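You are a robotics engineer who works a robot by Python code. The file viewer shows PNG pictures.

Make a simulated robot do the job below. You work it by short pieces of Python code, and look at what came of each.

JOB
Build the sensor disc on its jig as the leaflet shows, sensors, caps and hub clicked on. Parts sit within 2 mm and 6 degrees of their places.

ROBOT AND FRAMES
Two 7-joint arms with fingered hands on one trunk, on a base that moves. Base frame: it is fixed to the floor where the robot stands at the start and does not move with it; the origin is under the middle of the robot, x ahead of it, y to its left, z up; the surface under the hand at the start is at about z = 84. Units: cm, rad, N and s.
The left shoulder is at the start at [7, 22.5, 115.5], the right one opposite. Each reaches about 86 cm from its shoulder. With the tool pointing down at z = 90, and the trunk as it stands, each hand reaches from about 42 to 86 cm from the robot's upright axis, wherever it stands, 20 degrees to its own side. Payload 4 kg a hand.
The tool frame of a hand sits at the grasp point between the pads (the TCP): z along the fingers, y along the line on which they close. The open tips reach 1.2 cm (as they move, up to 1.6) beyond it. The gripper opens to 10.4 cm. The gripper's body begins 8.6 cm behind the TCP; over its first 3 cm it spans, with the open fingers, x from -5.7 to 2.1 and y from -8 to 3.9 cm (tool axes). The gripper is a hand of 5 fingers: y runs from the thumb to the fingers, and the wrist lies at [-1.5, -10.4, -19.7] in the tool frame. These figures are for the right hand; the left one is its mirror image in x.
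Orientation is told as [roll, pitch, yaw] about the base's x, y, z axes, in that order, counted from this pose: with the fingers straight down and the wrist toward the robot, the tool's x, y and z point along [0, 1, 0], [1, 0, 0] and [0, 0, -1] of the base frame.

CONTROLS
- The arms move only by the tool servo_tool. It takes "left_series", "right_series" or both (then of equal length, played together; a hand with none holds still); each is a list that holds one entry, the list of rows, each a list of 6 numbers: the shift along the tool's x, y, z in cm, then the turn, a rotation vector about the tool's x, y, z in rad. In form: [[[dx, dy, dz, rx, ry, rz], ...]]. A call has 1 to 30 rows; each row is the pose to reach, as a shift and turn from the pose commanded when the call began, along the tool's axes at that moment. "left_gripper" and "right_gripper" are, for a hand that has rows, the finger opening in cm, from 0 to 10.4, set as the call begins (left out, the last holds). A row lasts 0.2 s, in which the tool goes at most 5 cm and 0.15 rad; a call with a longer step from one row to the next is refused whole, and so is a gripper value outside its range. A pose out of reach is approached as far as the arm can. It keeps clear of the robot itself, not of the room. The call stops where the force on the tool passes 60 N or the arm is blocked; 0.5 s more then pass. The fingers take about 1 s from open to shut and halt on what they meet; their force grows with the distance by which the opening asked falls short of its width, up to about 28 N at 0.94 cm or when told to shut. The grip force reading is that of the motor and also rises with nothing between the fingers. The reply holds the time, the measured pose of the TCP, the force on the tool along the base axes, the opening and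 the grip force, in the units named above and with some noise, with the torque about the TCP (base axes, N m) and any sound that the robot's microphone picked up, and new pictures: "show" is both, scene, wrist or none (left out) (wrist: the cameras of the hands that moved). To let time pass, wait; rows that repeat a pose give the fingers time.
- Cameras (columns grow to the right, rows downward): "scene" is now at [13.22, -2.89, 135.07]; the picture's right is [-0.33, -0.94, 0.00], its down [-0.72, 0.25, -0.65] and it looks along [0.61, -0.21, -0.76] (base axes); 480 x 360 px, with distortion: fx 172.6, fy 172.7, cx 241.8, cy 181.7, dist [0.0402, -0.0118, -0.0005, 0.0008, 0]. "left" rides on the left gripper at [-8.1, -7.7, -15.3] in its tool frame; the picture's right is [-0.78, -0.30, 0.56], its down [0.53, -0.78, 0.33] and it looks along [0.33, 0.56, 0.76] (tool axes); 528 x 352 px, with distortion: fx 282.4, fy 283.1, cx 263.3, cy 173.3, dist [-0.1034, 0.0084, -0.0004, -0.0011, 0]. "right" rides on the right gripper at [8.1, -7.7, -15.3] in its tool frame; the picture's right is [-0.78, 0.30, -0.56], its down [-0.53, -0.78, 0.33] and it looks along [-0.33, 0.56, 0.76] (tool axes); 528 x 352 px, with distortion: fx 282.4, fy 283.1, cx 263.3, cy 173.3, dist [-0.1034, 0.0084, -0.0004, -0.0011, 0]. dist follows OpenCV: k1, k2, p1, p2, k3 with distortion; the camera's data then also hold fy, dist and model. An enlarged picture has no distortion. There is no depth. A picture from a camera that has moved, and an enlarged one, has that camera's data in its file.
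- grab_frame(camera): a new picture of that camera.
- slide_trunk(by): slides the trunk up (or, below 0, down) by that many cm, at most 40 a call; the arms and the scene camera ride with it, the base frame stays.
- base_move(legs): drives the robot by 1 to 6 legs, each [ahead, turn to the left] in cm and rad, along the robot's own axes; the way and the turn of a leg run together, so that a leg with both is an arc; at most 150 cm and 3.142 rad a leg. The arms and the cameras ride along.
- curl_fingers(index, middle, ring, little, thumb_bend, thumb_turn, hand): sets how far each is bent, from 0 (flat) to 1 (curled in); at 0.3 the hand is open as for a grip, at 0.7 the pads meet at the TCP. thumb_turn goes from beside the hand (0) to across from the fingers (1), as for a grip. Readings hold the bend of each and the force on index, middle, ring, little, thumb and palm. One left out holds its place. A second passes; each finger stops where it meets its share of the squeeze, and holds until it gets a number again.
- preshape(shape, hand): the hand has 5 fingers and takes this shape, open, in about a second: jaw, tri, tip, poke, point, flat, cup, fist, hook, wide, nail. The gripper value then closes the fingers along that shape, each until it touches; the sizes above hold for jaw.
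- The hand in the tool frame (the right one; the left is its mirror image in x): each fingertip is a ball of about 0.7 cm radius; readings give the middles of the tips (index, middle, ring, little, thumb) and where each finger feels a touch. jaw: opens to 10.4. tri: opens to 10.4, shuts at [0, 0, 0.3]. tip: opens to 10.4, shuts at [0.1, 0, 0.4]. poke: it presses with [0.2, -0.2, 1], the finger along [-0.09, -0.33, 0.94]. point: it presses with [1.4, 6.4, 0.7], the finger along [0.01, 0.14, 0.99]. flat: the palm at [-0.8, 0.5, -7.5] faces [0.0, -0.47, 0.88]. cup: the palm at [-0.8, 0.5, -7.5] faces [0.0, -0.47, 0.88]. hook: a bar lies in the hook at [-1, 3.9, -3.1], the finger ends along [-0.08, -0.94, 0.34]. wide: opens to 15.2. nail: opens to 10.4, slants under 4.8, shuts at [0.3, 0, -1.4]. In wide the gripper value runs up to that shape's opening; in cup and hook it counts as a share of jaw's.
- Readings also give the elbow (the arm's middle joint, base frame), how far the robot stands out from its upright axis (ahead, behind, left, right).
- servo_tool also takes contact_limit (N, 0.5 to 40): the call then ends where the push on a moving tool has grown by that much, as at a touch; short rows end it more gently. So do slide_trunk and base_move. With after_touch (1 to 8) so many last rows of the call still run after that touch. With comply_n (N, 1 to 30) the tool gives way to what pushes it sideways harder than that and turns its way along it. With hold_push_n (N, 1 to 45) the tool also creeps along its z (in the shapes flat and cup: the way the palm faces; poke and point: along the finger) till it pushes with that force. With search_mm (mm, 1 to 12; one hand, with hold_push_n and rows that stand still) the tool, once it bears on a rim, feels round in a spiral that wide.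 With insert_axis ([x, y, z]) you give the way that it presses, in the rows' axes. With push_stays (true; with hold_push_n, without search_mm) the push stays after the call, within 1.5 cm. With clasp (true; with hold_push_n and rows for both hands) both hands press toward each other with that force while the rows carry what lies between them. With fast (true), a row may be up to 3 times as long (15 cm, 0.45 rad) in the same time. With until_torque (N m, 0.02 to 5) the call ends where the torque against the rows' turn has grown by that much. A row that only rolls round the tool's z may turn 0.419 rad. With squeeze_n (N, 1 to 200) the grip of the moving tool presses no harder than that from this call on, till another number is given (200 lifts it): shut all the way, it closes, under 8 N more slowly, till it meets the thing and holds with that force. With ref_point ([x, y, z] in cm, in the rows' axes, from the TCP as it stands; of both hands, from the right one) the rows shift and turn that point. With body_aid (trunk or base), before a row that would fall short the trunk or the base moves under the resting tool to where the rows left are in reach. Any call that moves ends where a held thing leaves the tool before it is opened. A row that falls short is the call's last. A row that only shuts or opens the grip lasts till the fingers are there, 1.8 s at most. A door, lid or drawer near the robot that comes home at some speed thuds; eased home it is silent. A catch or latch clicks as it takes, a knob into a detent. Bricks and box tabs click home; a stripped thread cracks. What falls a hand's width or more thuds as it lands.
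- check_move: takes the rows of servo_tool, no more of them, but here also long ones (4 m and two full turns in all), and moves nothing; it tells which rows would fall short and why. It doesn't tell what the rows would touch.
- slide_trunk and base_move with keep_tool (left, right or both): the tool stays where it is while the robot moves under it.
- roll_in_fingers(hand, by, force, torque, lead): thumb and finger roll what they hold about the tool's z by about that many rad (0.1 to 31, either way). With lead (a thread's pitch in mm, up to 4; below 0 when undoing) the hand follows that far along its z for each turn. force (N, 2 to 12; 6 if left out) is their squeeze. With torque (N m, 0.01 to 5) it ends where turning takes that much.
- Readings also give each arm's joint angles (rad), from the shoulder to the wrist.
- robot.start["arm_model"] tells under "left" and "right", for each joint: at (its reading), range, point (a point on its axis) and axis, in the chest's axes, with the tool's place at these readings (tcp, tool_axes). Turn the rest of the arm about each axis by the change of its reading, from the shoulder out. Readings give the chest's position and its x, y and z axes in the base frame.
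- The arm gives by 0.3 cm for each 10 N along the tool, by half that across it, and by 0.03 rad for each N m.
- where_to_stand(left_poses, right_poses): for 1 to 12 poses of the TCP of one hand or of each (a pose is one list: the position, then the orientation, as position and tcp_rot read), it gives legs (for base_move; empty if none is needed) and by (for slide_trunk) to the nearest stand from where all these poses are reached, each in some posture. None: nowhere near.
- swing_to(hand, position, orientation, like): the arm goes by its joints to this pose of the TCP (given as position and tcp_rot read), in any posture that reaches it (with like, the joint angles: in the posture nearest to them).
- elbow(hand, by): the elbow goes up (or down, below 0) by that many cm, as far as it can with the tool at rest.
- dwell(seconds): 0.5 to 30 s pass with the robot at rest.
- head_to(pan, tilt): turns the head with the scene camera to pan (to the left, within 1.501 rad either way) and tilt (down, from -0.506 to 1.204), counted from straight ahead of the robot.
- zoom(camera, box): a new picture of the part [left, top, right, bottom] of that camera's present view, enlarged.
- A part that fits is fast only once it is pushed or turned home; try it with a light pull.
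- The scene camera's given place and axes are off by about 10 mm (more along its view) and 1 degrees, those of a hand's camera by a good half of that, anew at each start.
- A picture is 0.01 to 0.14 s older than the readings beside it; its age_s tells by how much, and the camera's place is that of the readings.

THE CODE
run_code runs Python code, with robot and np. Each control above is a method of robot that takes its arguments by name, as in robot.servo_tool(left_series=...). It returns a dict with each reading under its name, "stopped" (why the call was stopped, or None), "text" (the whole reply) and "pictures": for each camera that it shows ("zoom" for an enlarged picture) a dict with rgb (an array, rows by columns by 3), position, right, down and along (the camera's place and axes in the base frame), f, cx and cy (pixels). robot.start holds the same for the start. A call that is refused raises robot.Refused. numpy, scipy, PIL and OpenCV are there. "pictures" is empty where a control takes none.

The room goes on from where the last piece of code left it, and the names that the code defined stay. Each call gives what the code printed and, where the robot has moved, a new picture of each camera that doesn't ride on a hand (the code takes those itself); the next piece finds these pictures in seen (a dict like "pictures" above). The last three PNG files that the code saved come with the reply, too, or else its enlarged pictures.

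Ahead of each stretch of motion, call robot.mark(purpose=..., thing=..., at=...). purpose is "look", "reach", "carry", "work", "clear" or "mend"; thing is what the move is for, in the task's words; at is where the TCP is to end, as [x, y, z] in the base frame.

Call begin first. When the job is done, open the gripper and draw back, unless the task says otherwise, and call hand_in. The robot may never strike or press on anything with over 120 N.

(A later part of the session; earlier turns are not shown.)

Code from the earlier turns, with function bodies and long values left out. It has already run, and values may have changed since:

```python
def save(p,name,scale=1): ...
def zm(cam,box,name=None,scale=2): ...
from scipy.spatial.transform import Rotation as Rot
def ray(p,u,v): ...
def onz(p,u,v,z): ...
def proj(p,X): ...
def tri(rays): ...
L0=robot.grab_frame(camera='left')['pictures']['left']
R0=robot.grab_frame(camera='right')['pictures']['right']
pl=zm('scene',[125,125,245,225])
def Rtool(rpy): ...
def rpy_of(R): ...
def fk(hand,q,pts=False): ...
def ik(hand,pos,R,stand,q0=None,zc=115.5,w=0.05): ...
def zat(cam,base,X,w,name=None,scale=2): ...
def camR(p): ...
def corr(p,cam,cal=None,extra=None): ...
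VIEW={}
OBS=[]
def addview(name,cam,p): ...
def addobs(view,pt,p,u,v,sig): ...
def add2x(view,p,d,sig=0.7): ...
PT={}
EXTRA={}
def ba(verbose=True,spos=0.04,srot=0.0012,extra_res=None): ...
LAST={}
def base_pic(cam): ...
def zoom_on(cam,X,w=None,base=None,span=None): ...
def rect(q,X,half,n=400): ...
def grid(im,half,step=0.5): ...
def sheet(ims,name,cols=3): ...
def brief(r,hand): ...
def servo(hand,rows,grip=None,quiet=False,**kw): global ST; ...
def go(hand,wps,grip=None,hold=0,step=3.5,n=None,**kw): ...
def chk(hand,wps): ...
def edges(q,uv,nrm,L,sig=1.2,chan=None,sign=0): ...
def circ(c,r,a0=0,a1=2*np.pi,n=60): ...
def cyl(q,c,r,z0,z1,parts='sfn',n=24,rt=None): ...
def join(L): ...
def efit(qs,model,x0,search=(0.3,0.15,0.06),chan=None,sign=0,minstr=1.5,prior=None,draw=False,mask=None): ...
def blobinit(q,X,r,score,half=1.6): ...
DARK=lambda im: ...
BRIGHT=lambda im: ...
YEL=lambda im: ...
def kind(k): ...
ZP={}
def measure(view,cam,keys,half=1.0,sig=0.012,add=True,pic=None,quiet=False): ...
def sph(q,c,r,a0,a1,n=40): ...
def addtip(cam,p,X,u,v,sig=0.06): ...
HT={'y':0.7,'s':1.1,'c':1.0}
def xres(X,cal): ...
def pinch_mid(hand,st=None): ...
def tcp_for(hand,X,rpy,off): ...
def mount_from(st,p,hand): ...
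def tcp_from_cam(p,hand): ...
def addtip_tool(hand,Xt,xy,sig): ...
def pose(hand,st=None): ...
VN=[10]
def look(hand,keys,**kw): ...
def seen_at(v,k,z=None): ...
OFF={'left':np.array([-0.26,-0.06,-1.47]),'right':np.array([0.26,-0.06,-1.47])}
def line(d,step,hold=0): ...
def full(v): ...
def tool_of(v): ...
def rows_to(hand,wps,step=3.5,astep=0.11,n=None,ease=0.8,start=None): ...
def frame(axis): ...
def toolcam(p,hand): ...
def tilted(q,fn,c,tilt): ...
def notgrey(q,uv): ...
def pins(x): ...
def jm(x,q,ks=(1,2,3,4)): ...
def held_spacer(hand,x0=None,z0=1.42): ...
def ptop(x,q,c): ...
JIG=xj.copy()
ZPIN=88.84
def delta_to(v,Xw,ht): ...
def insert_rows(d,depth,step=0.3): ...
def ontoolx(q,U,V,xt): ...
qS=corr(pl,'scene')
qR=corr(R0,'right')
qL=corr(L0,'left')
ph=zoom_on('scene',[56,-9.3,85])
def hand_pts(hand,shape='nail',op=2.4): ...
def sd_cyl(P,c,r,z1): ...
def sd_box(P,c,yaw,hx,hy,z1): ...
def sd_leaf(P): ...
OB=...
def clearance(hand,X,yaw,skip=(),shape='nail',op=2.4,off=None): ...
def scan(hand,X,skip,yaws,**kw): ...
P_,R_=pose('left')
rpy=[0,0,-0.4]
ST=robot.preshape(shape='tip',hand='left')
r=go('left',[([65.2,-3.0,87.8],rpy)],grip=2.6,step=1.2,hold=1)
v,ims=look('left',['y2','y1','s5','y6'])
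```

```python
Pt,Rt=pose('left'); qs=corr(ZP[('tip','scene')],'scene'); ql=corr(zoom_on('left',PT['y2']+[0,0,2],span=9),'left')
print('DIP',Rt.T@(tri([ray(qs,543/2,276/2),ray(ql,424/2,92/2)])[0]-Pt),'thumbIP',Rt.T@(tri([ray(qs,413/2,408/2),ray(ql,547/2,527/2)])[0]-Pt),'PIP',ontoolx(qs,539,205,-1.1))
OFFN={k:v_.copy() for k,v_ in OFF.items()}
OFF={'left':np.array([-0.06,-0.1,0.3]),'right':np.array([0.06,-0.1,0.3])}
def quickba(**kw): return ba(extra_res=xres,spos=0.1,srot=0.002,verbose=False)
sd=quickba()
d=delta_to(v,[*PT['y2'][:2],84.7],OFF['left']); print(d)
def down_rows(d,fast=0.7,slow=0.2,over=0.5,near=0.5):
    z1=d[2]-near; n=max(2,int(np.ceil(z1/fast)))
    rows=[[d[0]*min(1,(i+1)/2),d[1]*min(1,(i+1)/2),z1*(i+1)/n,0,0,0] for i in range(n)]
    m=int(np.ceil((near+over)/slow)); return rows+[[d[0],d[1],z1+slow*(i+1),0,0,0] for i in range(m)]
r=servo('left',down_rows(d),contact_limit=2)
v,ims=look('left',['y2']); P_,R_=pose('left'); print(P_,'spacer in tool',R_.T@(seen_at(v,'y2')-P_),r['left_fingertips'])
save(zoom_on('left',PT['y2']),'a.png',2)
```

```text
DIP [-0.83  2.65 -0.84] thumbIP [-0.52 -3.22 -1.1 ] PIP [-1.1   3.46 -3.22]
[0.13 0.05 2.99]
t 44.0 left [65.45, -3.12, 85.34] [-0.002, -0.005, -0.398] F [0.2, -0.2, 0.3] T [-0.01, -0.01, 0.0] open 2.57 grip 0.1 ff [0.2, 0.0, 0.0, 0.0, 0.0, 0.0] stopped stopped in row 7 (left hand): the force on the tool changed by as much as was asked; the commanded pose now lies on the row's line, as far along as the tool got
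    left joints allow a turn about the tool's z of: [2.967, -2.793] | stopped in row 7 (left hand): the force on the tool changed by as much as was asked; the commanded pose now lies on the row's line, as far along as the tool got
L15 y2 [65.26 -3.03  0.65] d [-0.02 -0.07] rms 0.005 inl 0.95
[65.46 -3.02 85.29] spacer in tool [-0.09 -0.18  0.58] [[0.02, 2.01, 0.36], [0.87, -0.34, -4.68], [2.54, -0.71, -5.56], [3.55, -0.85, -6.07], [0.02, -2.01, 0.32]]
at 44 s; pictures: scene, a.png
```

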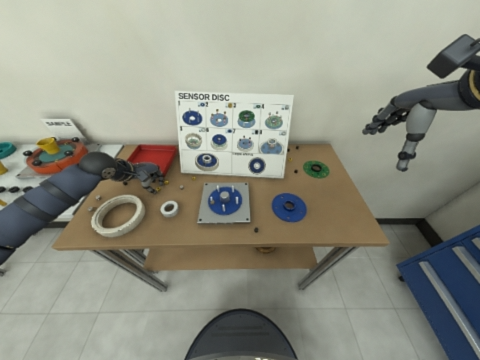

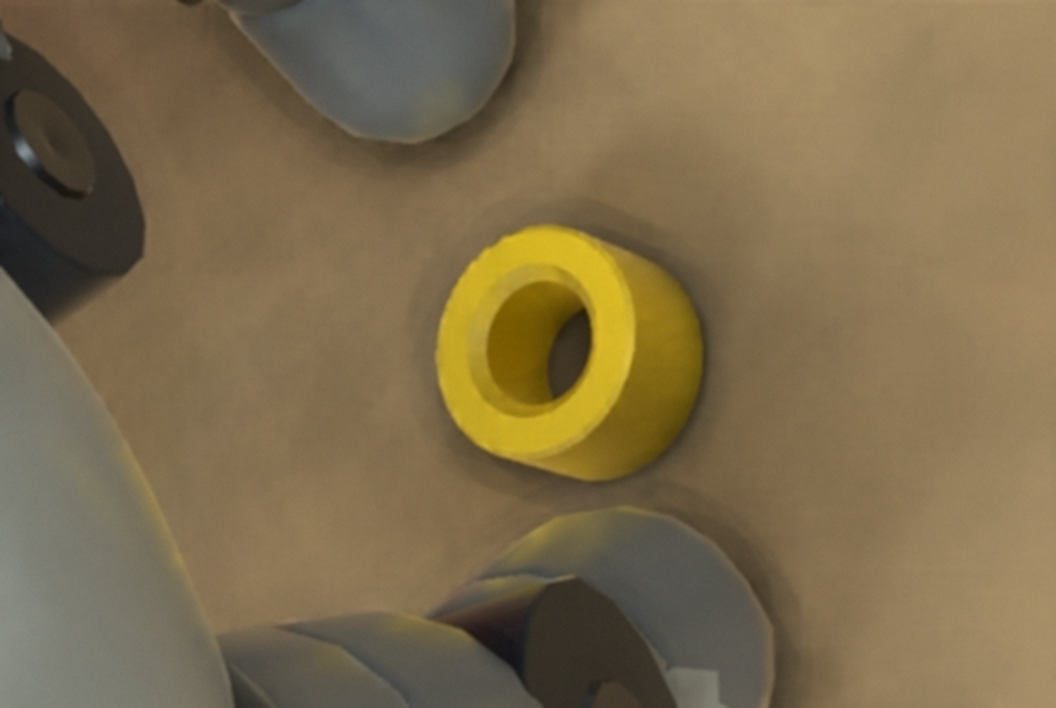

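```python
r=servo('left',[[-0.05,-0.1,0,0,0,0]]*7,grip=0,squeeze_n=5,hold_push_n=3)
print(r['left_fingertips'])
P_,R_=pose('left'); print(P_); save(zoom_on('left',PT['y2']),'b.png',2)
base_pic('scene'); save(zoom_on('scene',PT['y2']),'c.png',2)
```

```text
t 45.9 left [65.29, -3.01, 85.28] [0.0, -0.006, -0.396] F [0.8, 0.9, 4.7] T [0.02, -0.01, -0.01] open 0.5 grip 4.8 ff [7.7, 0.1, 0.0, 0.0, 7.7, 0.0] stopped None
    left_mean force: [0.03, -0.08, 2.01] | left_touch: [[-0.04, 0.5, 0.61], -, -, -, [-0.1, -1.0, 0.57]] | right_mean force: [0.19, -0.06, -0.04] | left joints allow a turn about the tool's z of: [2.967, -2.793]
[[-0.06, 0.89, 0.46], [0.84, -0.24, -5.51], [2.51, -0.76, -6.29], [3.56, -0.69, -6.8], [0.0, -1.29, 0.3]]
[65.19 -3.02 85.34]
at 46 s; pictures: scene, b.png, c.png
```

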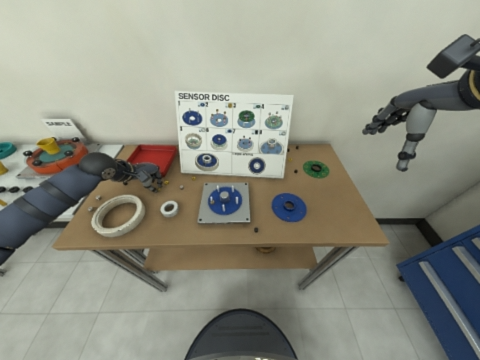

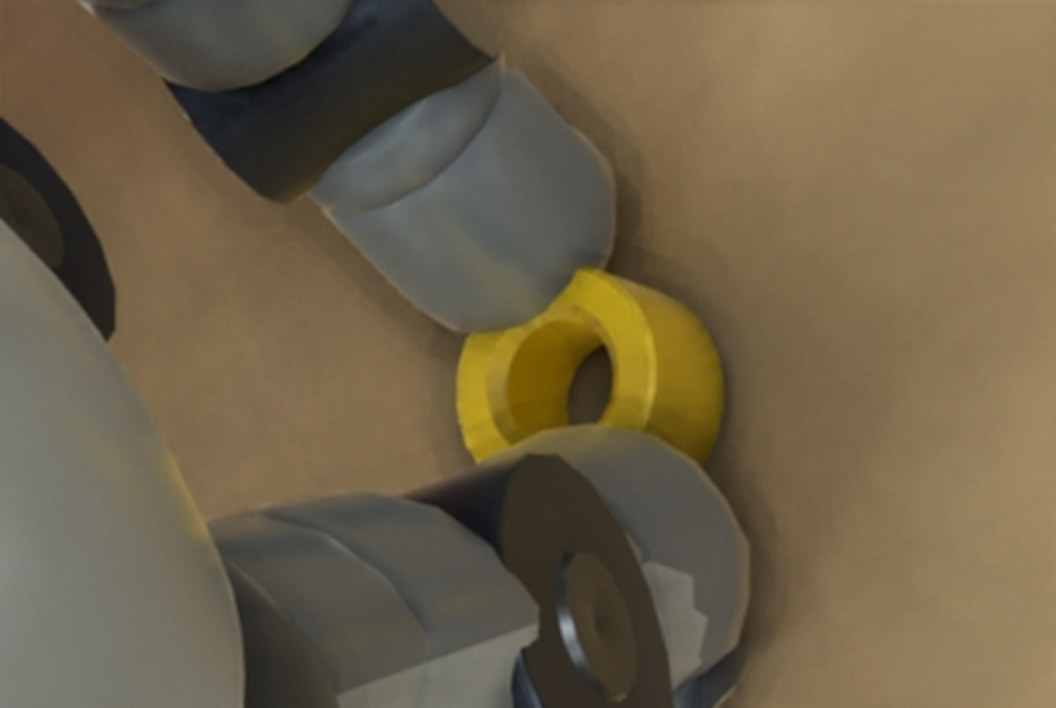

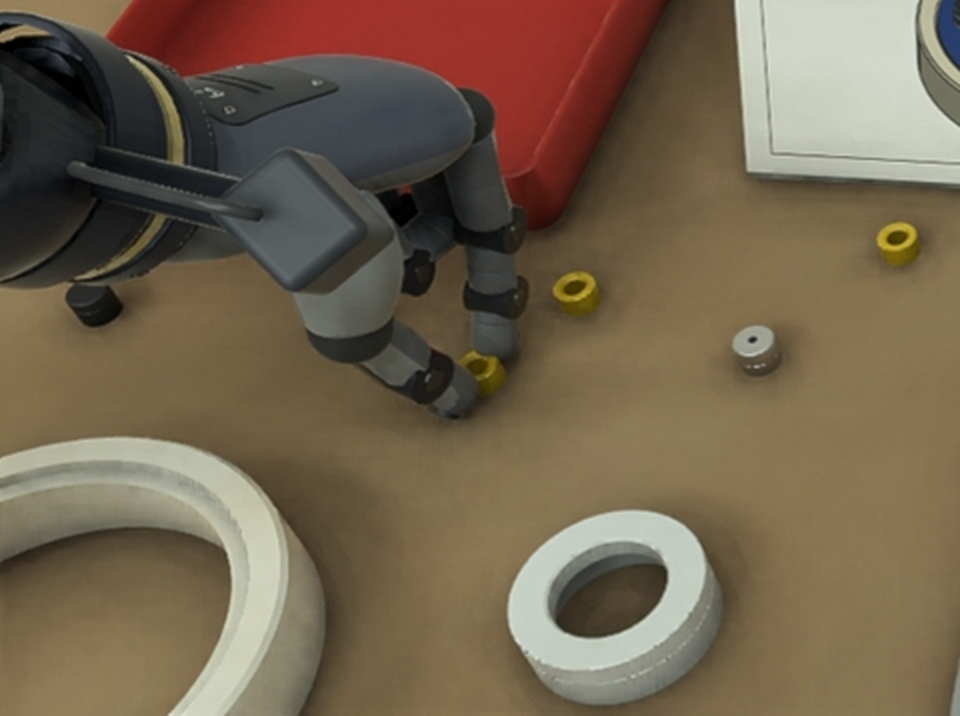

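```python
def TIPCH(op):
    e=(op-2.6)/2
    return [[((-.06,2.0+e,.4),.75),((-.1,2.75+e*.8,-.9),.85),((-.3,3.5+e*.5,-3.2),.95),((-.6,2.8,-8.3),1.1)],
            [((0,-2.0-e,.3),.75),((.1,-3.2-e*.8,-1.1),.9),((.1,-4.6-e*.5,-4.2),1.1),((.3,-4,-10),2.0)]]
del OB['y2']
for k in (0,1,3):
    print('P',k+1); scan('left',[*pins(JIG)[k],ZPIN-1.8+.95],['P%d'%(k+1)],np.arange(-1.4,.81,.2),shape='tip',op=1.9)
for k in ('y1','y6'):
    print(k); scan('left',[*PT[k][:2],84.95],[k],np.arange(-1.4,.81,.2),shape='tip',op=2.4)
P_,R_=pose('left'); z0=(P_[2]-84.7); print(z0)
hb,tl,im1=held_spacer('left',z0=-0.6); print(hb); sheet(im1,'a.png',1)
```

```text
P 1
-1.4:1.7 P2  -1.2:1.8 plate  -1.0:1.8 plate  -0.8:1.8 P5  -0.6:1.5 P5  -0.4:1.3 post  -0.2:0.8 post  -0.0:0.3 post  0.2:-0.1 post  0.4:-0.3 post  0.6:-0.4 post  0.8:-0.2 post
P 2
-1.4:0.7 post  -1.2:0.2 post  -1.0:-0.1 post  -0.8:-0.3 post  -0.6:-0.3 post  -0.4:-0.2 post  -0.2:0.1 post  -0.0:0.6 post  0.2:1.1 post  0.4:1.4 P3  0.6:1.7 P3  0.8:1.8 plate
P 4
-1.4:1.8 plate  -1.2:1.6 post  -1.0:1.2 post  -0.8:0.7 post  -0.6:0.2 post  -0.4:-0.1 post  -0.2:-0.3 post  -0.0:-0.3 post  0.2:-0.1 post  0.4:0.2 post  0.6:0.7 post  0.8:1.2 post
y1
-1.4:1.5 tray  -1.2:1.4 tray  -1.0:1.4 tray  -0.8:1.4 tray  -0.6:1.3 tray  -0.4:1.1 tray  -0.2:0.8 tray  -0.0:0.4 tray  0.2:-0.2 tray  0.4:-0.7 tray  0.6:-0.7 tray  0.8:-0.2 tray
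y6
-1.4:-0.1 leaflet  -1.2:-0.1 leaflet  -1.0:0.0 leaflet  -0.8:0.3 leaflet  -0.6:0.2 leaflet  -0.4:0.1 leaflet  -0.2:0.0 leaflet  -0.0:0.1 leaflet  0.2:0.2 leaflet  0.4:0.4 leaflet  0.6:0.8 leaflet  0.8:1.1 leaflet
0.6387463094626185
held [-0.203, -0.032, 0.657, -0.013, -0.006] rms 0.010 inl 0.58
[-0.04 -0.2   1.3 ]
at 46 s; pictures: a.png
```

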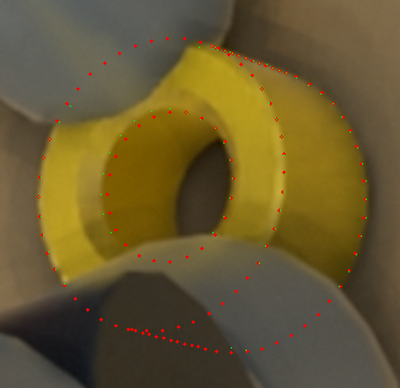

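```python
def fit_jig(hand,v,ks,draw=True):
    """refit the disc's centre and turn from this view's pins, heights and radius held"""
    p=zoom_on(hand,[*JIG[:2],86.8],span=11.5); ZP[(v,'jig')]=p; q=corr(p,hand,extra=EXTRA.get(v))
    def m(x,q): return join([cyl(q,pins([*x,JIG[3]])[k],JIG[6],JIG[4] if not DONE[k] else JIG[4]+1.3,88.4,'s' if DONE[k] else 'sn',n=20) for k in ks])
    x,rms,inl,im=efit(q,m,JIG[:3],search=(.25,.15,.08,.05),prior=[.3,.3,.05],draw=500)
    print('jig',x.round(3).tolist(),'d',(x-JIG[:3]).round(3).tolist(),'rms %.3f inl %.2f'%(rms,inl)); return x,im
def fit_pin(hand,v,k,c=None,low=85.62,zt=None):
    p=zoom_on(hand,[*pins(JIG)[k],87.6],span=3.5); q=corr(p,hand,extra=EXTRA.get(v)); c=pins(JIG)[k] if c is None else c
    x,rms,inl,im=efit(q,lambda x,q:cyl(q,x,JIG[6],low,88.4,'sn',n=24),c,search=(.25,.15,.08,.05),prior=[.3,.3],draw=500)
    print('pin',x,'d',x-c,'rms %.3f inl %.2f'%(rms,inl)); return x,im
DONE=[0,0,0,0,1]
def carry_to(hand,Xw,rpy,ht,via=(),lift=3.5,step=2.8):
    P_,R_=pose(hand); tgt=tcp_for(hand,Xw,rpy,ht)
    return go(hand,[(P_+[0,0,lift],R_)]+list(via)+[(tgt,rpy)],step=step,hold=1)
robot.mark(purpose='carry',thing='spacer 2',at=[51.8,-27.2,88.3])
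r=carry_to('left',[*pins(JIG)[3],ZPIN+1.3],[0,0,-1.0],hb,via=[([60,-12,92],[0,0,-.62])])
hb,tl,im1=held_spacer('left',z0=-0.6); print(hb)
v,ims=look('left',['C','B'],quiet=True); sd=quickba()
xj,im2=fit_jig('left',v,(1,2,3)); xp,im3=fit_pin('left',v,3)
sheet(im1+im2+im3,'a.png',3); save(LAST['left'],'b.png',2)
print(delta_to(v,[*xp,ZPIN],hb),delta_to(v,[*pins([*xj,JIG[3]])[3],ZPIN],hb))
```

```text
t 47.1 left [65.42, -3.15, 87.1] [-0.002, -0.005, -0.398] F [0.5, -0.2, -1.3] T [0.0, 0.0, -0.03] open 0.02 grip 3.9 ff [0.0, 0.0, 0.1, 0.0, 0.1, 0.1] stopped stopped in row 4 (left hand): the held thing left the tool; the commanded pose is now the measured one
    left joints allow a turn about the tool's z of: [2.967, -2.793] | stopped in row 4 (left hand): the held thing left the tool; the commanded pose is now the measured one
held [-1.639, -0.911, 0.581, -0.009, 0.012] rms 0.008 inl 0.88
[-0.92 -1.65  1.3 ]
L16 C [ 48.98 -32.97   0.42] d [1.41 1.41] rms 9.000 inl 0.00
L16 B [ 64.12 -34.71   0.42] d [1.41 1.41] rms 9.000 inl 0.00
jig [56.103, -27.686, 0.515] d [0.0, 0.0, 0.0] rms 9.000 inl 0.00
pin [ 51.59 -27.17] d [0. 0.] rms 9.000 inl 0.00
Traceback (most recent call last):
  File "code44", line 22, in <module>
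    print(delta_to(v,[*xp,ZPIN],hb),delta_to(v,[*pins([*xj,JIG[3]])[3],ZPIN],hb))
          ~~~~~~~~^^^^^^^^^^^^^^^^^
  File "code35", line 4, in delta_to
    P,R=tool_of(v); return R.T@(np.array(Xw)-P)-ht
        ~~~~~~~^^^
  File "code30", line 10, in tool_of
    P,R=tcp_from_cam(VIEW[v][1],VIEW[v][0]); e=EXTRA[v]; E=Rot.from_rotvec(e[3:]).as_matrix(); c=np.array(VIEW[v][1]['position'])
                                               ~~~~~^^^
KeyError: 'L16'
at 47 s; pictures: scene, a.png, b.png
```

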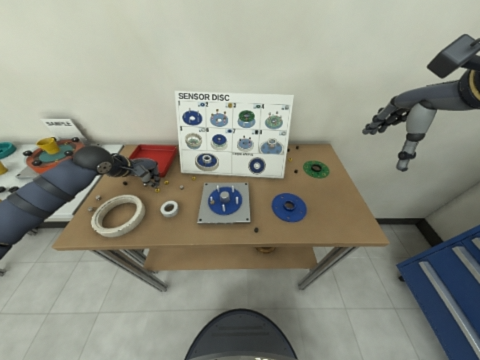

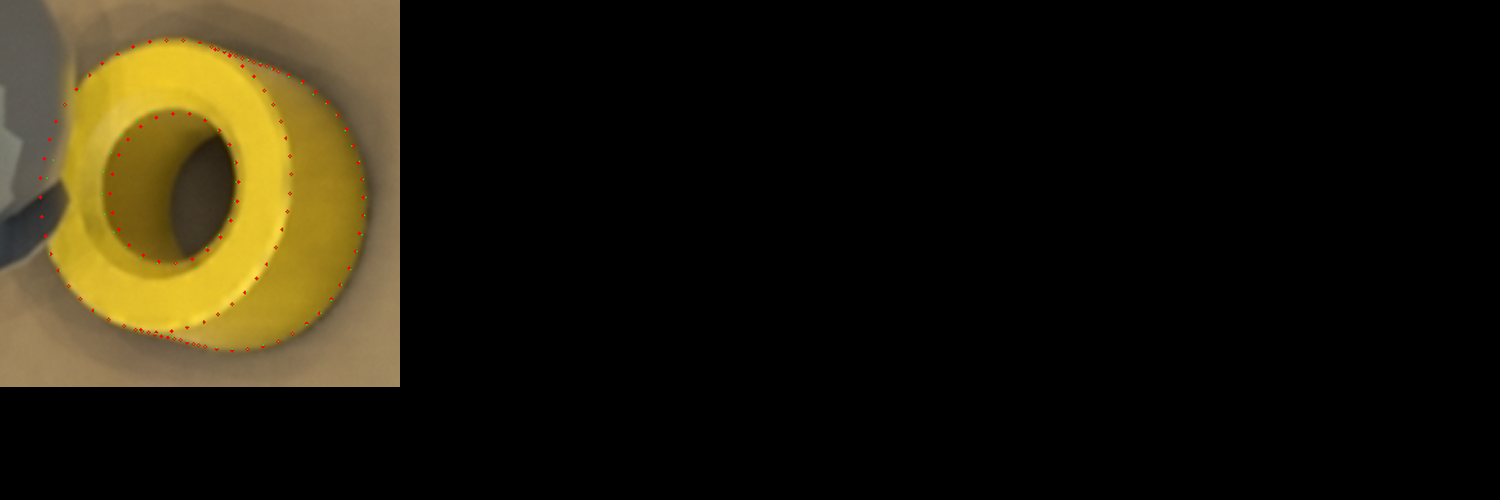

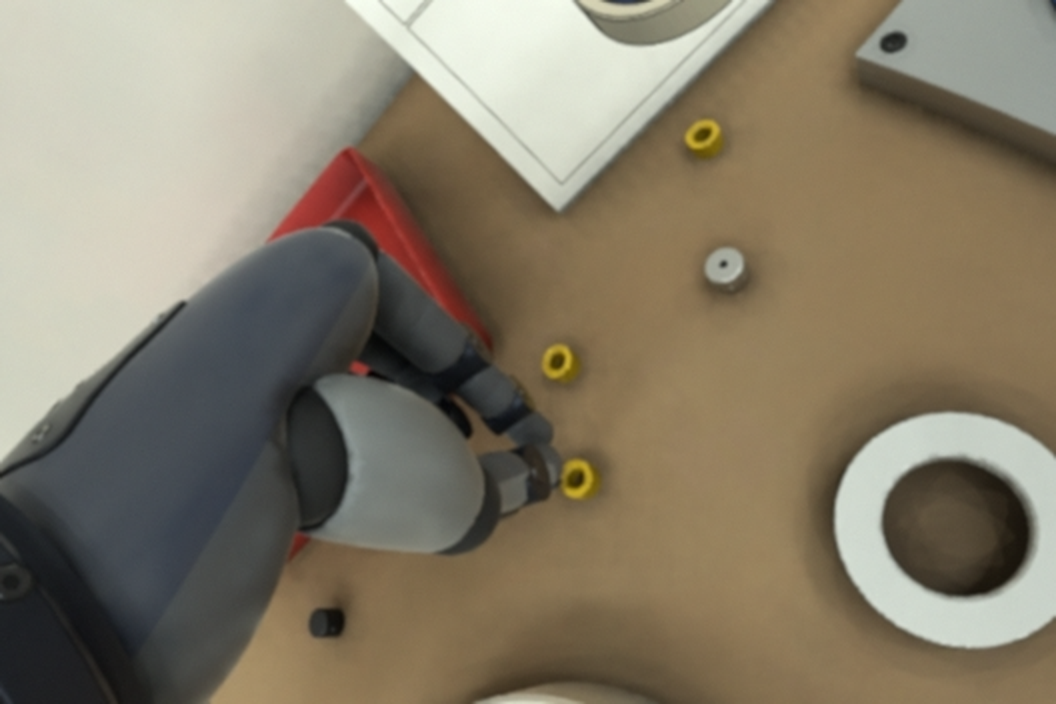

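```python
OFFT={k:v_.copy() for k,v_ in OFF.items()}; OFF={k:v_.copy() for k,v_ in OFFN.items()}
q=corr(LAST['left'],'left'); PT['y7']=onz(q,575/2,478/2,84.7)
v,ims=look('left',['y7','y1','y6','s5','A']); sd=quickba(); print(PT['y7'])
OB['y7']=lambda P:sd_cyl(P,PT['y7'],.65,84.7)
print('y7'); scan('left',[*PT['y7'][:2],84.75],['y7'],np.arange(-1.7,1.41,.15))
print('y1'); scan('left',[*PT['y1'][:2],84.75],['y1','y7'],np.arange(-1.7,1.61,.15))
print('y6'); scan('left',[*PT['y6'][:2],84.75],['y6'],np.arange(.6,1.41,.1))
for k in (0,1,3):
    print('P',k+1); scan('left',[*pins(JIG)[k],ZPIN-1.3+.75],['P%d'%(k+1)],np.arange(-1.6,1.41,.15),op=1.8)
STAND=(5.05,-27.05,-0.109)
for X,yaw in [([68.2,-5.4,83.3],1.3),([68.2,-5.4,83.3],-1.6),([65,-3,83.3],-1.4),([51.6,-27.2,87],-1.4),([51.6,-27.2,87],.6),([59.4,-30.7,87],.8),([60,-25.4,87],-1.05)]:
    q_,e,m=ik('left',X,Rtool([0,0,yaw]),STAND,q0=ST['left_joint angles']); print(X,yaw,q_,'%.2f'%e,m.min().round(2),m.argmin()+1)
```

```text
L17 y7 [64.54 -2.73  0.65] d [-0.01  0.  ] rms 0.007 inl 0.87
L17 y1 [68.23 -5.43  0.65] d [0.03 0.02] rms 0.005 inl 0.98
L17 y6 [ 69.19 -15.84   0.65] d [ 0.02 -0.02] rms 0.004 inl 1.00
L17 s5 [ 64.83 -11.61   0.14] d [0.01 0.  ] rms 0.001 inl 1.00
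L17 A [ 64.44 -21.01   0.46] d [-0.01 -0.03] rms 0.013 inl 0.98
[64.52 -2.76 84.71]
y7
-1.7:1.4 s4  -1.6:1.6 tray  -1.4:1.3 tray  -1.3:1.2 y1  -1.1:0.6 y1  -1.0:0.1 y1  -0.8:-0.3 y1  -0.7:-0.5 y1  -0.5:-0.4 y1  -0.4:0.0 y1  -0.2:0.5 y1  -0.1:0.9 tray  0.1:1.0 tray  0.2:1.3 tray  0.4:1.6 tray  0.5:1.5 s4  0.7:1.0 s4  0.8:0.8 s4  1.0:0.7 s4  1.1:0.9 ring  1.3:0.8 ring
y1
-1.7:0.8 tray  -1.6:0.4 tray  -1.4:0.0 tray  -1.3:-0.4 tray  -1.1:-0.5 tray  -1.0:-0.6 tray  -0.8:-0.6 tray  -0.7:-0.6 tray  -0.5:-0.5 tray  -0.4:-0.5 tray  -0.2:-0.5 tray  -0.1:-1.0 tray  0.1:-1.1 tray  0.2:-1.0 tray  0.4:-1.5 tray  0.5:-1.6 tray  0.7:-1.2 tray  0.8:-0.9 tray  1.0:-0.3 tray  1.1:0.4 tray  1.3:1.1 tray  1.4:1.0 leaflet  1.6:0.1 leaflet
y6
0.6:-0.3 leaflet  0.7:-0.1 leaflet  0.8:0.2 leaflet  0.9:0.5 plate  1.0:0.5 plate  1.1:0.7 plate  1.2:0.4 leaflet  1.3:-0.5 leaflet  1.4:-1.3 leaflet
P 1
-1.6:0.4 P2  -1.5:0.7 P2  -1.3:1.1 P2  -1.2:1.6 P2  -1.0:2.0 P5  -0.9:1.4 P5  -0.7:0.9 P5  -0.6:0.5 P5  -0.4:0.2 P5  -0.3:0.3 P5  -0.1:0.4 post  0.0:-0.2 post  0.2:-0.7 post  0.3:-1.2 post  0.5:-1.2 post  0.6:-1.2 post  0.8:-1.2 post  0.9:-0.8 post  1.1:-0.3 post  1.2:0.3 post  1.4:0.3 P2
P 2
-1.6:0.2 P1  -1.5:0.4 P1  -1.3:0.2 post  -1.2:-0.4 post  -1.0:-0.9 post  -0.9:-1.2 post  -0.7:-1.2 post  -0.6:-1.2 post  -0.4:-1.1 post  -0.3:-0.6 post  -0.1:-0.0 post  0.0:0.5 post  0.2:0.3 P3  0.3:0.3 P3  0.5:0.6 P3  0.6:1.0 P3  0.8:1.3 post  0.9:1.3 post  1.1:1.1 P1  1.2:0.7 P1  1.4:0.4 P1
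P 4
-1.6:1.3 post  -1.5:1.2 P3  -1.3:0.8 P3  -1.2:0.5 P3  -1.0:0.4 P3  -0.9:0.6 post  -0.7:0.1 post  -0.6:-0.4 post  -0.4:-0.8 post  -0.3:-1.1 post  -0.1:-1.1 post  0.0:-1.1 post  0.2:-0.8 post  0.3:-0.4 post  0.5:0.1 post  0.6:0.6 P5  0.8:0.4 P5  0.9:0.5 P5  1.1:0.8 P5  1.2:1.2 P5  1.4:1.8 P5
[68.2, -5.4, 83.3] 1.3 [ 1.15  0.56 -1.28  1.38  0.66 -1.91  2.08] 0.00 0.1 6
[68.2, -5.4, 83.3] -1.6 [ 1.1   0.73 -1.05  1.01  1.81 -1.38 -1.36] 0.00 0.62 6
[65, -3, 83.3] -1.4 [ 0.94  0.91 -0.94  1.3   1.75 -1.25 -1.11] 0.00 0.76 6
[51.6, -27.2, 87] -1.4 [ 1.08  0.71 -1.24  1.94  1.33 -1.05 -0.17] 0.00 0.57 4
[51.6, -27.2, 87] 0.6 [ 1.65  0.24 -1.93  1.95  1.1  -1.73  2.46] 0.00 0.28 6
[59.4, -30.7, 87] 0.8 [ 1.57  0.11 -1.85  1.52  1.12 -1.75  2.34] 0.00 0.26 6
[60, -25.4, 87] -1.05 [ 1.1   0.68 -1.22  1.76  1.19 -1.03  0.07] 0.00 0.75 4
at 47 s; pictures: 252_zoom.png, 253_zoom.png, 254_zoom.png
```

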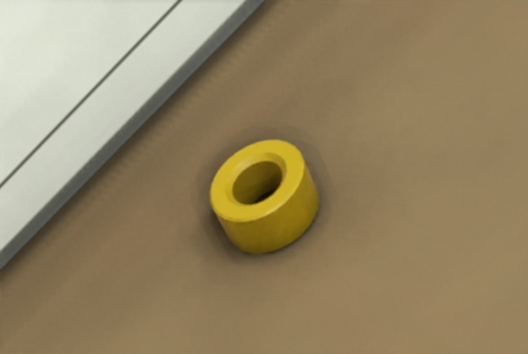

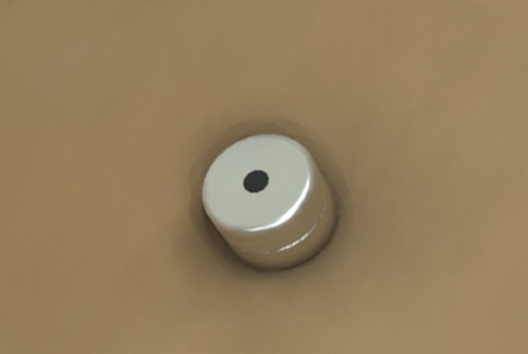

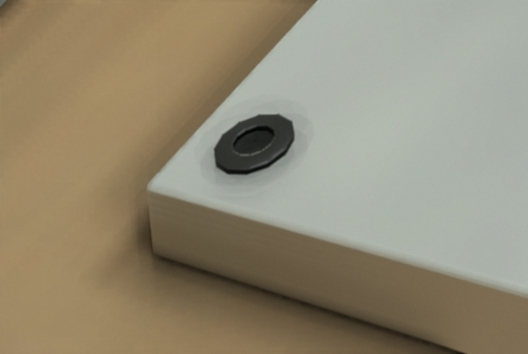

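```python
robot.mark(purpose='mend',thing='spacer 2, gripped anew with the nails',at=[64.8,-2.8,83.3])
rpy=[0,0,-1.35]
h=tcp_for('left',[*PT['y7'][:2],84.75+2.0],rpy,OFF['left'])
P_,R_=pose('left')
r=go('left',[(P_+[0,0,1.8],[0,0,-.55]),([h[0],h[1],90],rpy)],quiet=True)
ST=robot.preshape(shape='nail',hand='left')
r=go('left',[(h+[0,0,4.3],rpy),(h+[0,0,3.8],rpy),(h,rpy)],grip=2.5,step=1.0,hold=1); print(r['left_fingertips'])
v,ims=look('left',['y7','y1','s4']); sd=quickba()
d=delta_to(v,[*PT['y7'][:2],84.75],OFF['left']); print(d)
save(LAST['left'],'a.png',2)
```

```text
t 53.0 left [64.68, -2.91, 85.26] [-0.007, 0.006, -1.352] F [-0.2, -0.5, 0.1] T [-0.02, 0.0, -0.01] open 2.44 grip 0.1 ff [0.0, 0.1, 0.0, 0.0, 0.0, 0.0] stopped None
    left joints allow a turn about the tool's z of: [2.094, -3.665]
[[-0.29, 1.88, -1.43], [0.85, -0.4, -4.75], [2.45, -0.69, -5.63], [3.66, -0.78, -6.31], [-0.19, -2.0, -1.45]]
L18 y7 [64.51 -2.84  0.65] d [-0.01 -0.08] rms 0.006 inl 0.95
L18 y1 [67.82 -6.06  0.6 ] d [-0.39 -0.61] rms 0.014 inl 0.50
L18 s4 [67.11  1.17  0.43] d [-1.04 -1.06] rms 0.009 inl 0.32
[0.17 0.03 2.1 ]
at 53 s; pictures: scene, a.png
```

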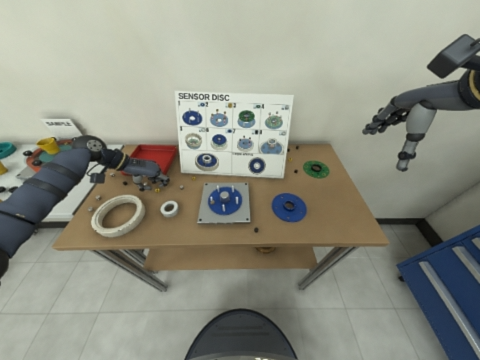

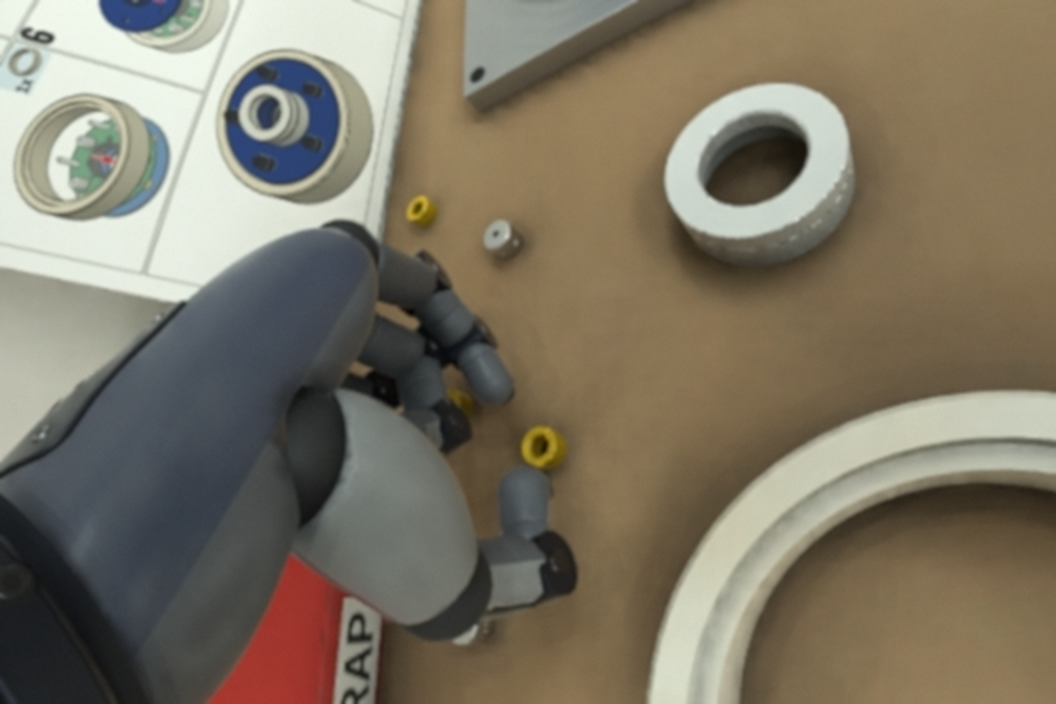

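```python
OBS[:]=[o for o in OBS if not(o[0]=='L18' and o[1] in('y1','s4'))]
measure('L18','left',['s5','y6','A'])
sd=ba(extra_res=xres,spos=0.1,srot=0.002)
d=delta_to(v,[*PT['y7'][:2],84.75],OFF['left']); print(d)
def touch_and_shut(hand,key,d,sq=4.5,push=3,rows=6):
    r=servo(hand,down_rows(d),contact_limit=2)
    v,ims=look(hand,[key],add=True); P_,R_=pose(hand)
    ob=[o for o in OBS if o[0]==v and o[1]==key]
    assert ob,'part not seen'
    q=corr(VIEW[v][1],hand); dr=ob[0][2]*q['right']+ob[0][3]*q['down']+q['along']; zt=P_[2]+0.72+HT[key[0]]
    X=q['position']+dr*(zt-q['position'][2])/dr[2]; e=R_.T@(X-P_)-OFF[hand]; print('TCP',P_,'off-centre',e[:2],'touch',r.get(hand+'_touch'))
    assert abs(P_[2]-83.28)<0.35 and np.abs(e[:2]).max()<0.4,'not as expected'
    r=servo(hand,[[e[0],e[1],0,0,0,0]]*rows,grip=0,squeeze_n=sq,hold_push_n=push)
    return r
r=touch_and_shut('left','y7',d)
hb,tl,im1=held_spacer('left'); print(hb); sheet(im1,'a.png',1)
```

```text
L18 s5 [ 64.79 -11.67   0.14] d [-0.01 -0.05] rms 0.001 inl 1.00
L18 y6 [ 69.15 -15.91   0.65] d [ 0.   -0.09] rms 0.006 inl 1.00
L18 A [ 64.41 -21.1    0.48] d [-0.02 -0.11] rms 0.016 inl 0.90
scene [ 0.22 -0.6   0.45] [0.65 0.75 0.56] sd [0.19 0.15 0.22] [0.12 0.16 0.16]
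left [-0.18  0.19  0.49] [-0.52  0.5   0.39] sd [0.06 0.07 0.11] [0.13 0.11 0.16]
right [ 0.31 -0.14  1.21] [-0.32 -0.25  0.26] sd [0.24 0.24 0.2 ] [0.24 0.22 0.21]
old [-0.03 -0.09  0.  ] rms 0.28542334487536153
worst [('R1', 'pcb', [-0.1, -1.1]), ('R0', 'post', [1.0, 0.0]), ('R1', 'lfR', [-0.2, 1.0]), ('S0', 'lfR', [-0.9, -0.6]), ('S0', 'lfL', [0.8, 0.2])]
[0.16 0.02 2.08]
t 55.0 left [64.82, -2.85, 83.41] [-0.007, 0.006, -1.352] F [0.2, -0.2, 1.1] T [-0.05, 0.02, 0.01] open 2.51 grip 0.1 ff [0.9, 0.0, 0.0, 0.0, 0.1, 0.0] stopped stopped in row 7 (left hand): the force on the tool changed by as much as was asked; the commanded pose now lies on the row's line, as far along as the tool got
    left_touch: [[-0.57, 1.44, -0.64], -, -, -, -] | left joints allow a turn about the tool's z of: [2.094, -3.665] | stopped in row 7 (left hand): the force on the tool changed by as much as was asked; the commanded pose now lies on the row's line, as far along as the tool got
L19 y7 [64.53 -2.74  0.64] d [0.03 0.03] rms 0.006 inl 0.95
TCP [64.89 -2.84 83.27] off-centre [-0.07 -0.1 ] touch [[-0.57, 1.44, -0.64], None, None, None, None]
t 56.7 left [64.83, -2.79, 83.41] [-0.007, 0.006, -1.352] F [0.2, -0.3, 3.4] T [-0.02, 0.03, 0.0] open 0.78 grip 3.9 ff [6.9, 0.0, 0.1, 0.0, 4.8, 0.0] stopped None
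    left_mean force: [0.19, -0.33, 1.69] | left_touch: [[-0.39, 0.79, -1.08], -, -, -, [-0.26, -0.79, -1.51]] | right_mean force: [0.06, 0.32, 0.04] | left joints allow a turn about the tool's z of: [2.094, -3.665]
held [-0.218, -0.284, 0.655, -0.009, 0.062] rms 0.010 inl 0.52
[-0.29 -0.26 -0.72]
at 57 s; pictures: scene, a.png
```

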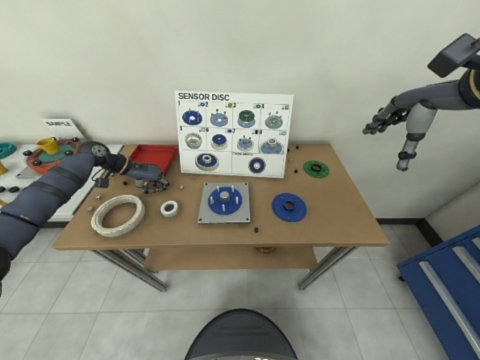

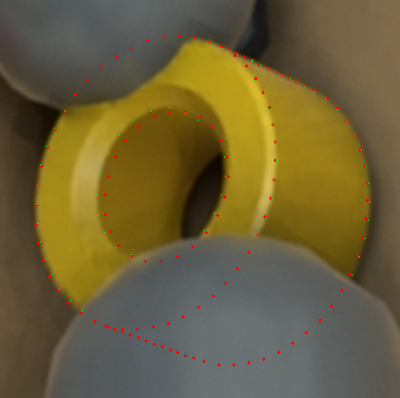

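```python
del OB['y7']
def tool_of(v):
    P,R=tcp_from_cam(VIEW[v][1],VIEW[v][0]); e=EXTRA.get(v,np.zeros(6)); E=Rot.from_rotvec(e[3:]).as_matrix(); c=np.array(VIEW[v][1]['position'])
    return c+e[:3]+E@(P-c),E@R
def inview(hand,keys,margin=14):
    q=corr(LAST[hand],hand); out=[]; P,R=tcp_from_cam(LAST[hand],hand); H,rr=hand_pts(hand,SHAPE[hand],2.0); H=H[:-14]; rr=rr[:-14]; W=P+H@R.T
    for k in keys:
        u,v=proj(q,PT[k])[0]; d=PT[k]-q['position']; D=np.linalg.norm(d); d/=D
        if d@q['along']<0.6 or not(margin<u<528-margin and margin<v<352-margin): continue
        if (np.linalg.norm(np.cross(W-q['position'],d),axis=1)-rr).min()<0.5: continue
        out.append(k)
    return out
SHAPE={'left':'nail','right':'nail'}
def look(hand,keys,must=(),**kw):
    VN[0]+=1; v=hand[0].upper()+str(VN[0]); base_pic(hand)
    ks=list(must)+[k for k in inview(hand,keys) if k not in must]
    ims=measure(v,hand,ks,**kw)
    for k in ks:
        if k not in must and any(o[0]==v and o[1]==k for o in OBS) and np.linalg.norm(seen_at(v,k)-PT[k])>0.45:
            print('dropped',k,seen_at(v,k)-PT[k]); OBS[:]=[o for o in OBS if not(o[0]==v and o[1]==k)]
    return v,ims
def touch_and_shut(hand,key,d,sq=4.5,push=3,rows=6):
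    r=servo(hand,down_rows(d),contact_limit=2,quiet=True)
    v,ims=look(hand,[],must=[key],quiet=True); P_,R_=pose(hand)
    ob=[o for o in OBS if o[0]==v and o[1]==key]
    assert ob,'part not seen'
    q=corr(VIEW[v][1],hand); dr=ob[0][2]*q['right']+ob[0][3]*q['down']+q['along']; zt=P_[2]+0.72+HT[key[0]]
    X=q['position']+dr*(zt-q['position'][2])/dr[2]; e=R_.T@(X-P_)-OFF[hand]; print('TCP',P_,'off-centre',e[:2],'touch',r.get(hand+'_touch'),r['stopped'] is not None)
    assert abs(P_[2]-83.28)<0.35 and np.abs(e[:2]).max()<0.4,'not as expected'
    return servo(hand,[[e[0],e[1],0,0,0,0]]*rows,grip=0,squeeze_n=sq,hold_push_n=push)
robot.mark(purpose='carry',thing='spacer 2',at=[60.4,-25.4,86.8])
r=carry_to('left',[*pins(JIG)[0],ZPIN+1.4],[0,0,-1.05],hb,via=[([62.8,-11,90],[0,0,-1.25])])
assert r['stopped'] is None
hb,tl,im1=held_spacer('left'); print(hb)
v,ims=look('left',['A','B','C','D','post'],quiet=True); sd=quickba()
xj,im2=fit_jig('left',v,(0,2,3,4)); xp,im3=fit_pin('left',v,0)
sheet(im1+im2+im3,'a.png',3); save(LAST['left'],'b.png',2)
print(delta_to(v,[*xp,ZPIN],hb),delta_to(v,[*pins([*xj,JIG[3]])[0],ZPIN],hb))
```

```text
t 60.0 left [60.33, -25.67, 89.36] [0.0, -0.001, -1.049] F [-0.4, 0.2, 0.1] T [-0.03, -0.01, -0.01] open 0.7 grip 4.8 ff [4.2, 0.0, 0.0, 0.1, 4.2, 0.0] stopped None
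    left_touch: [[-0.35, 0.46, -1.31], -, -, -, [-0.24, -0.81, -1.55]] | left joints allow a turn about the tool's z of: [2.793, -2.967]
held [-0.232, -0.283, 0.651, -0.012, 0.077] rms 0.008 inl 0.42
[-0.29 -0.29 -0.72]
jig [56.15, -27.779, 0.491] d [0.047, -0.092, -0.025] rms 0.008 inl 0.96
pin [ 60.14 -25.62] d [ 0.09 -0.17] rms 0.002 inl 1.00
[0.01 0.06 1.36] [0.02 0.08 1.36]
at 60 s; pictures: scene, a.png, b.png
```

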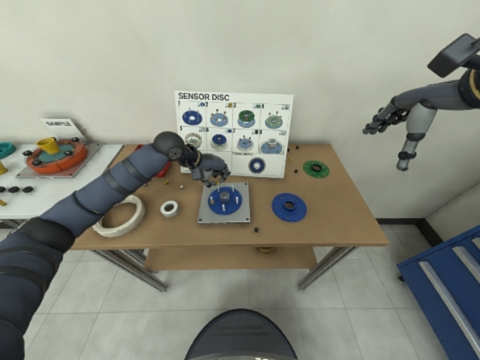

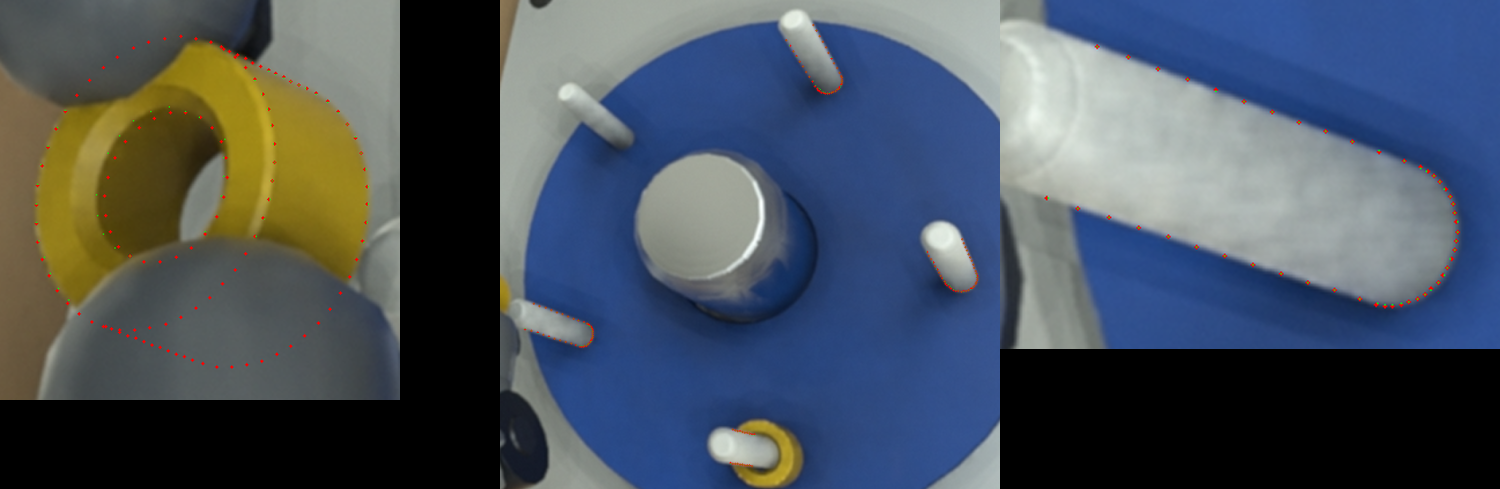

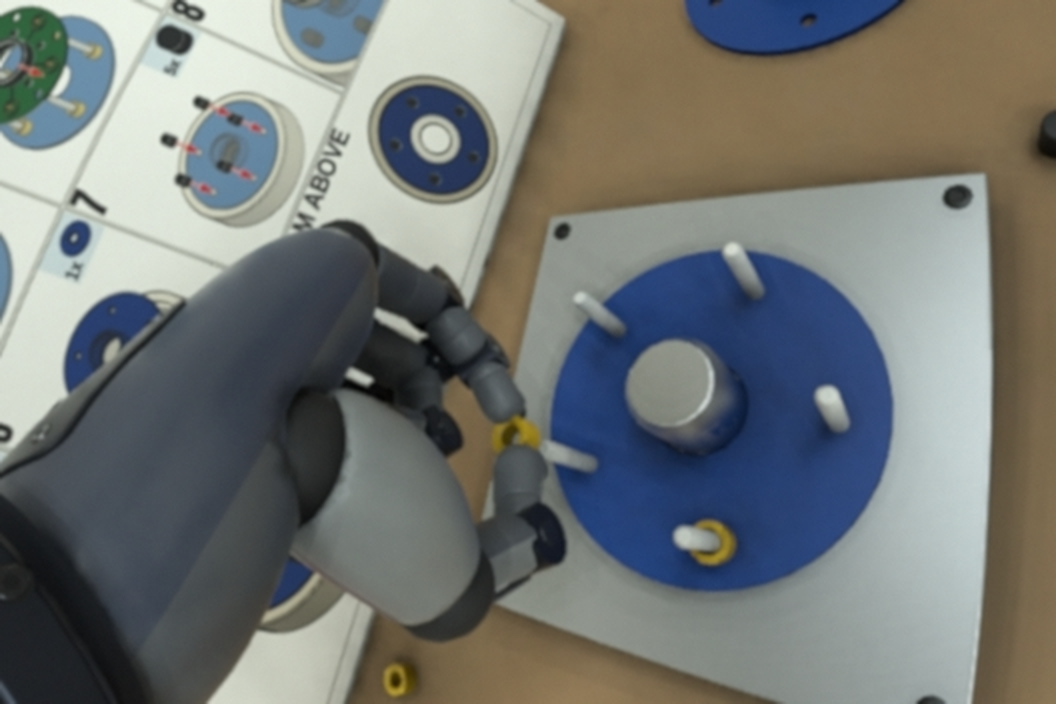

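```python
JIG[:3]=xj
def thread(hand,v,xp,hb,depth=2.0,op=1.9):
    d=delta_to(v,[*xp,ZPIN],hb); z0=tool_of(v)[0][2]
    r=servo(hand,insert_rows(d,depth),contact_limit=3)
    P_,R_=pose(hand); print('went',z0-P_[2]-d[2])
    save(zoom_on(hand,P_+[0,0,0.8],span=6),'c.png',1)
    assert r['stopped'] is None,'stopped on the way'
    return P_,R_
P_,R_=thread('left',v,xp,hb)
DONE[0]=1
robot.mark(purpose='clear',thing='spacer 2',at=list(P_+[0,0,4]))
servo('left',[[0]*6]*2,grip=1.9,quiet=True)
robot.mark(purpose='reach',thing='spacer 3',at=[68.5,-5.5,83.3])
rpy=[0,0,-1.72]
h=tcp_for('left',[*PT['y1'][:2],84.75+2.6],rpy,OFF['left'])
print(clearance('left',[*PT['y1'][:2],84.75],-1.72,['y1'],op=2.5))
r=go('left',[(P_+[0,0,4.2],R_),([64.5,-13,90.6],[0,0,-1.45]),(h+[0,0,2.5],rpy),(h,rpy)],grip=2.5,step=2.8,hold=1)
v,ims=look('left',['y6','s5','A','s4'],must=['y1']); sd=quickba()
d=delta_to(v,[*PT['y1'][:2],84.75],OFF['left']); print(d)
save(LAST['left'],'a.png',2); base_pic('scene'); save(zoom_on('scene',[*JIG[:2],86]),'b.png',1)
```

```text
t 62.5 left [60.46, -25.73, 86.16] [0.0, -0.001, -1.049] F [-0.7, -1.0, 0.3] T [0.05, 0.0, -0.01] open 0.69 grip 4.4 ff [4.4, 0.1, 0.0, 0.0, 4.4, 0.1] stopped None
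    left_touch: [[-0.31, 0.32, -1.32], -, -, -, [-0.25, -0.85, -1.54]] | left joints allow a turn about the tool's z of: [2.793, -1.571]
went 1.9909423461655407
(0.8598935294226471, 'tray')
t 67.2 left [68.73, -5.44, 85.76] [-0.007, -0.001, -1.719] F [-0.1, 0.6, 0.4] T [0.0, -0.01, 0.02] open 2.42 grip 0.0 ff [0.1, 0.0, 0.0, 0.1, 0.0, 0.0] stopped None
    left joints allow a turn about the tool's z of: [0.698, -4.363]
L21 y1 [68.11 -5.62  0.65] d [-0.09 -0.15] rms 0.006 inl 0.92
L21 s5 [ 64.75 -11.79   0.14] d [-0.08 -0.14] rms 0.001 inl 1.00
L21 A [ 64.38 -21.19   0.47] d [-0.08 -0.18] rms 0.014 inl 0.85
L21 s4 [68.05  2.09  0.14] d [-0.07 -0.12] rms 0.001 inl 1.00
[-0.16  0.11  2.53]
at 67 s; pictures: scene, c.png, a.png, b.png
```

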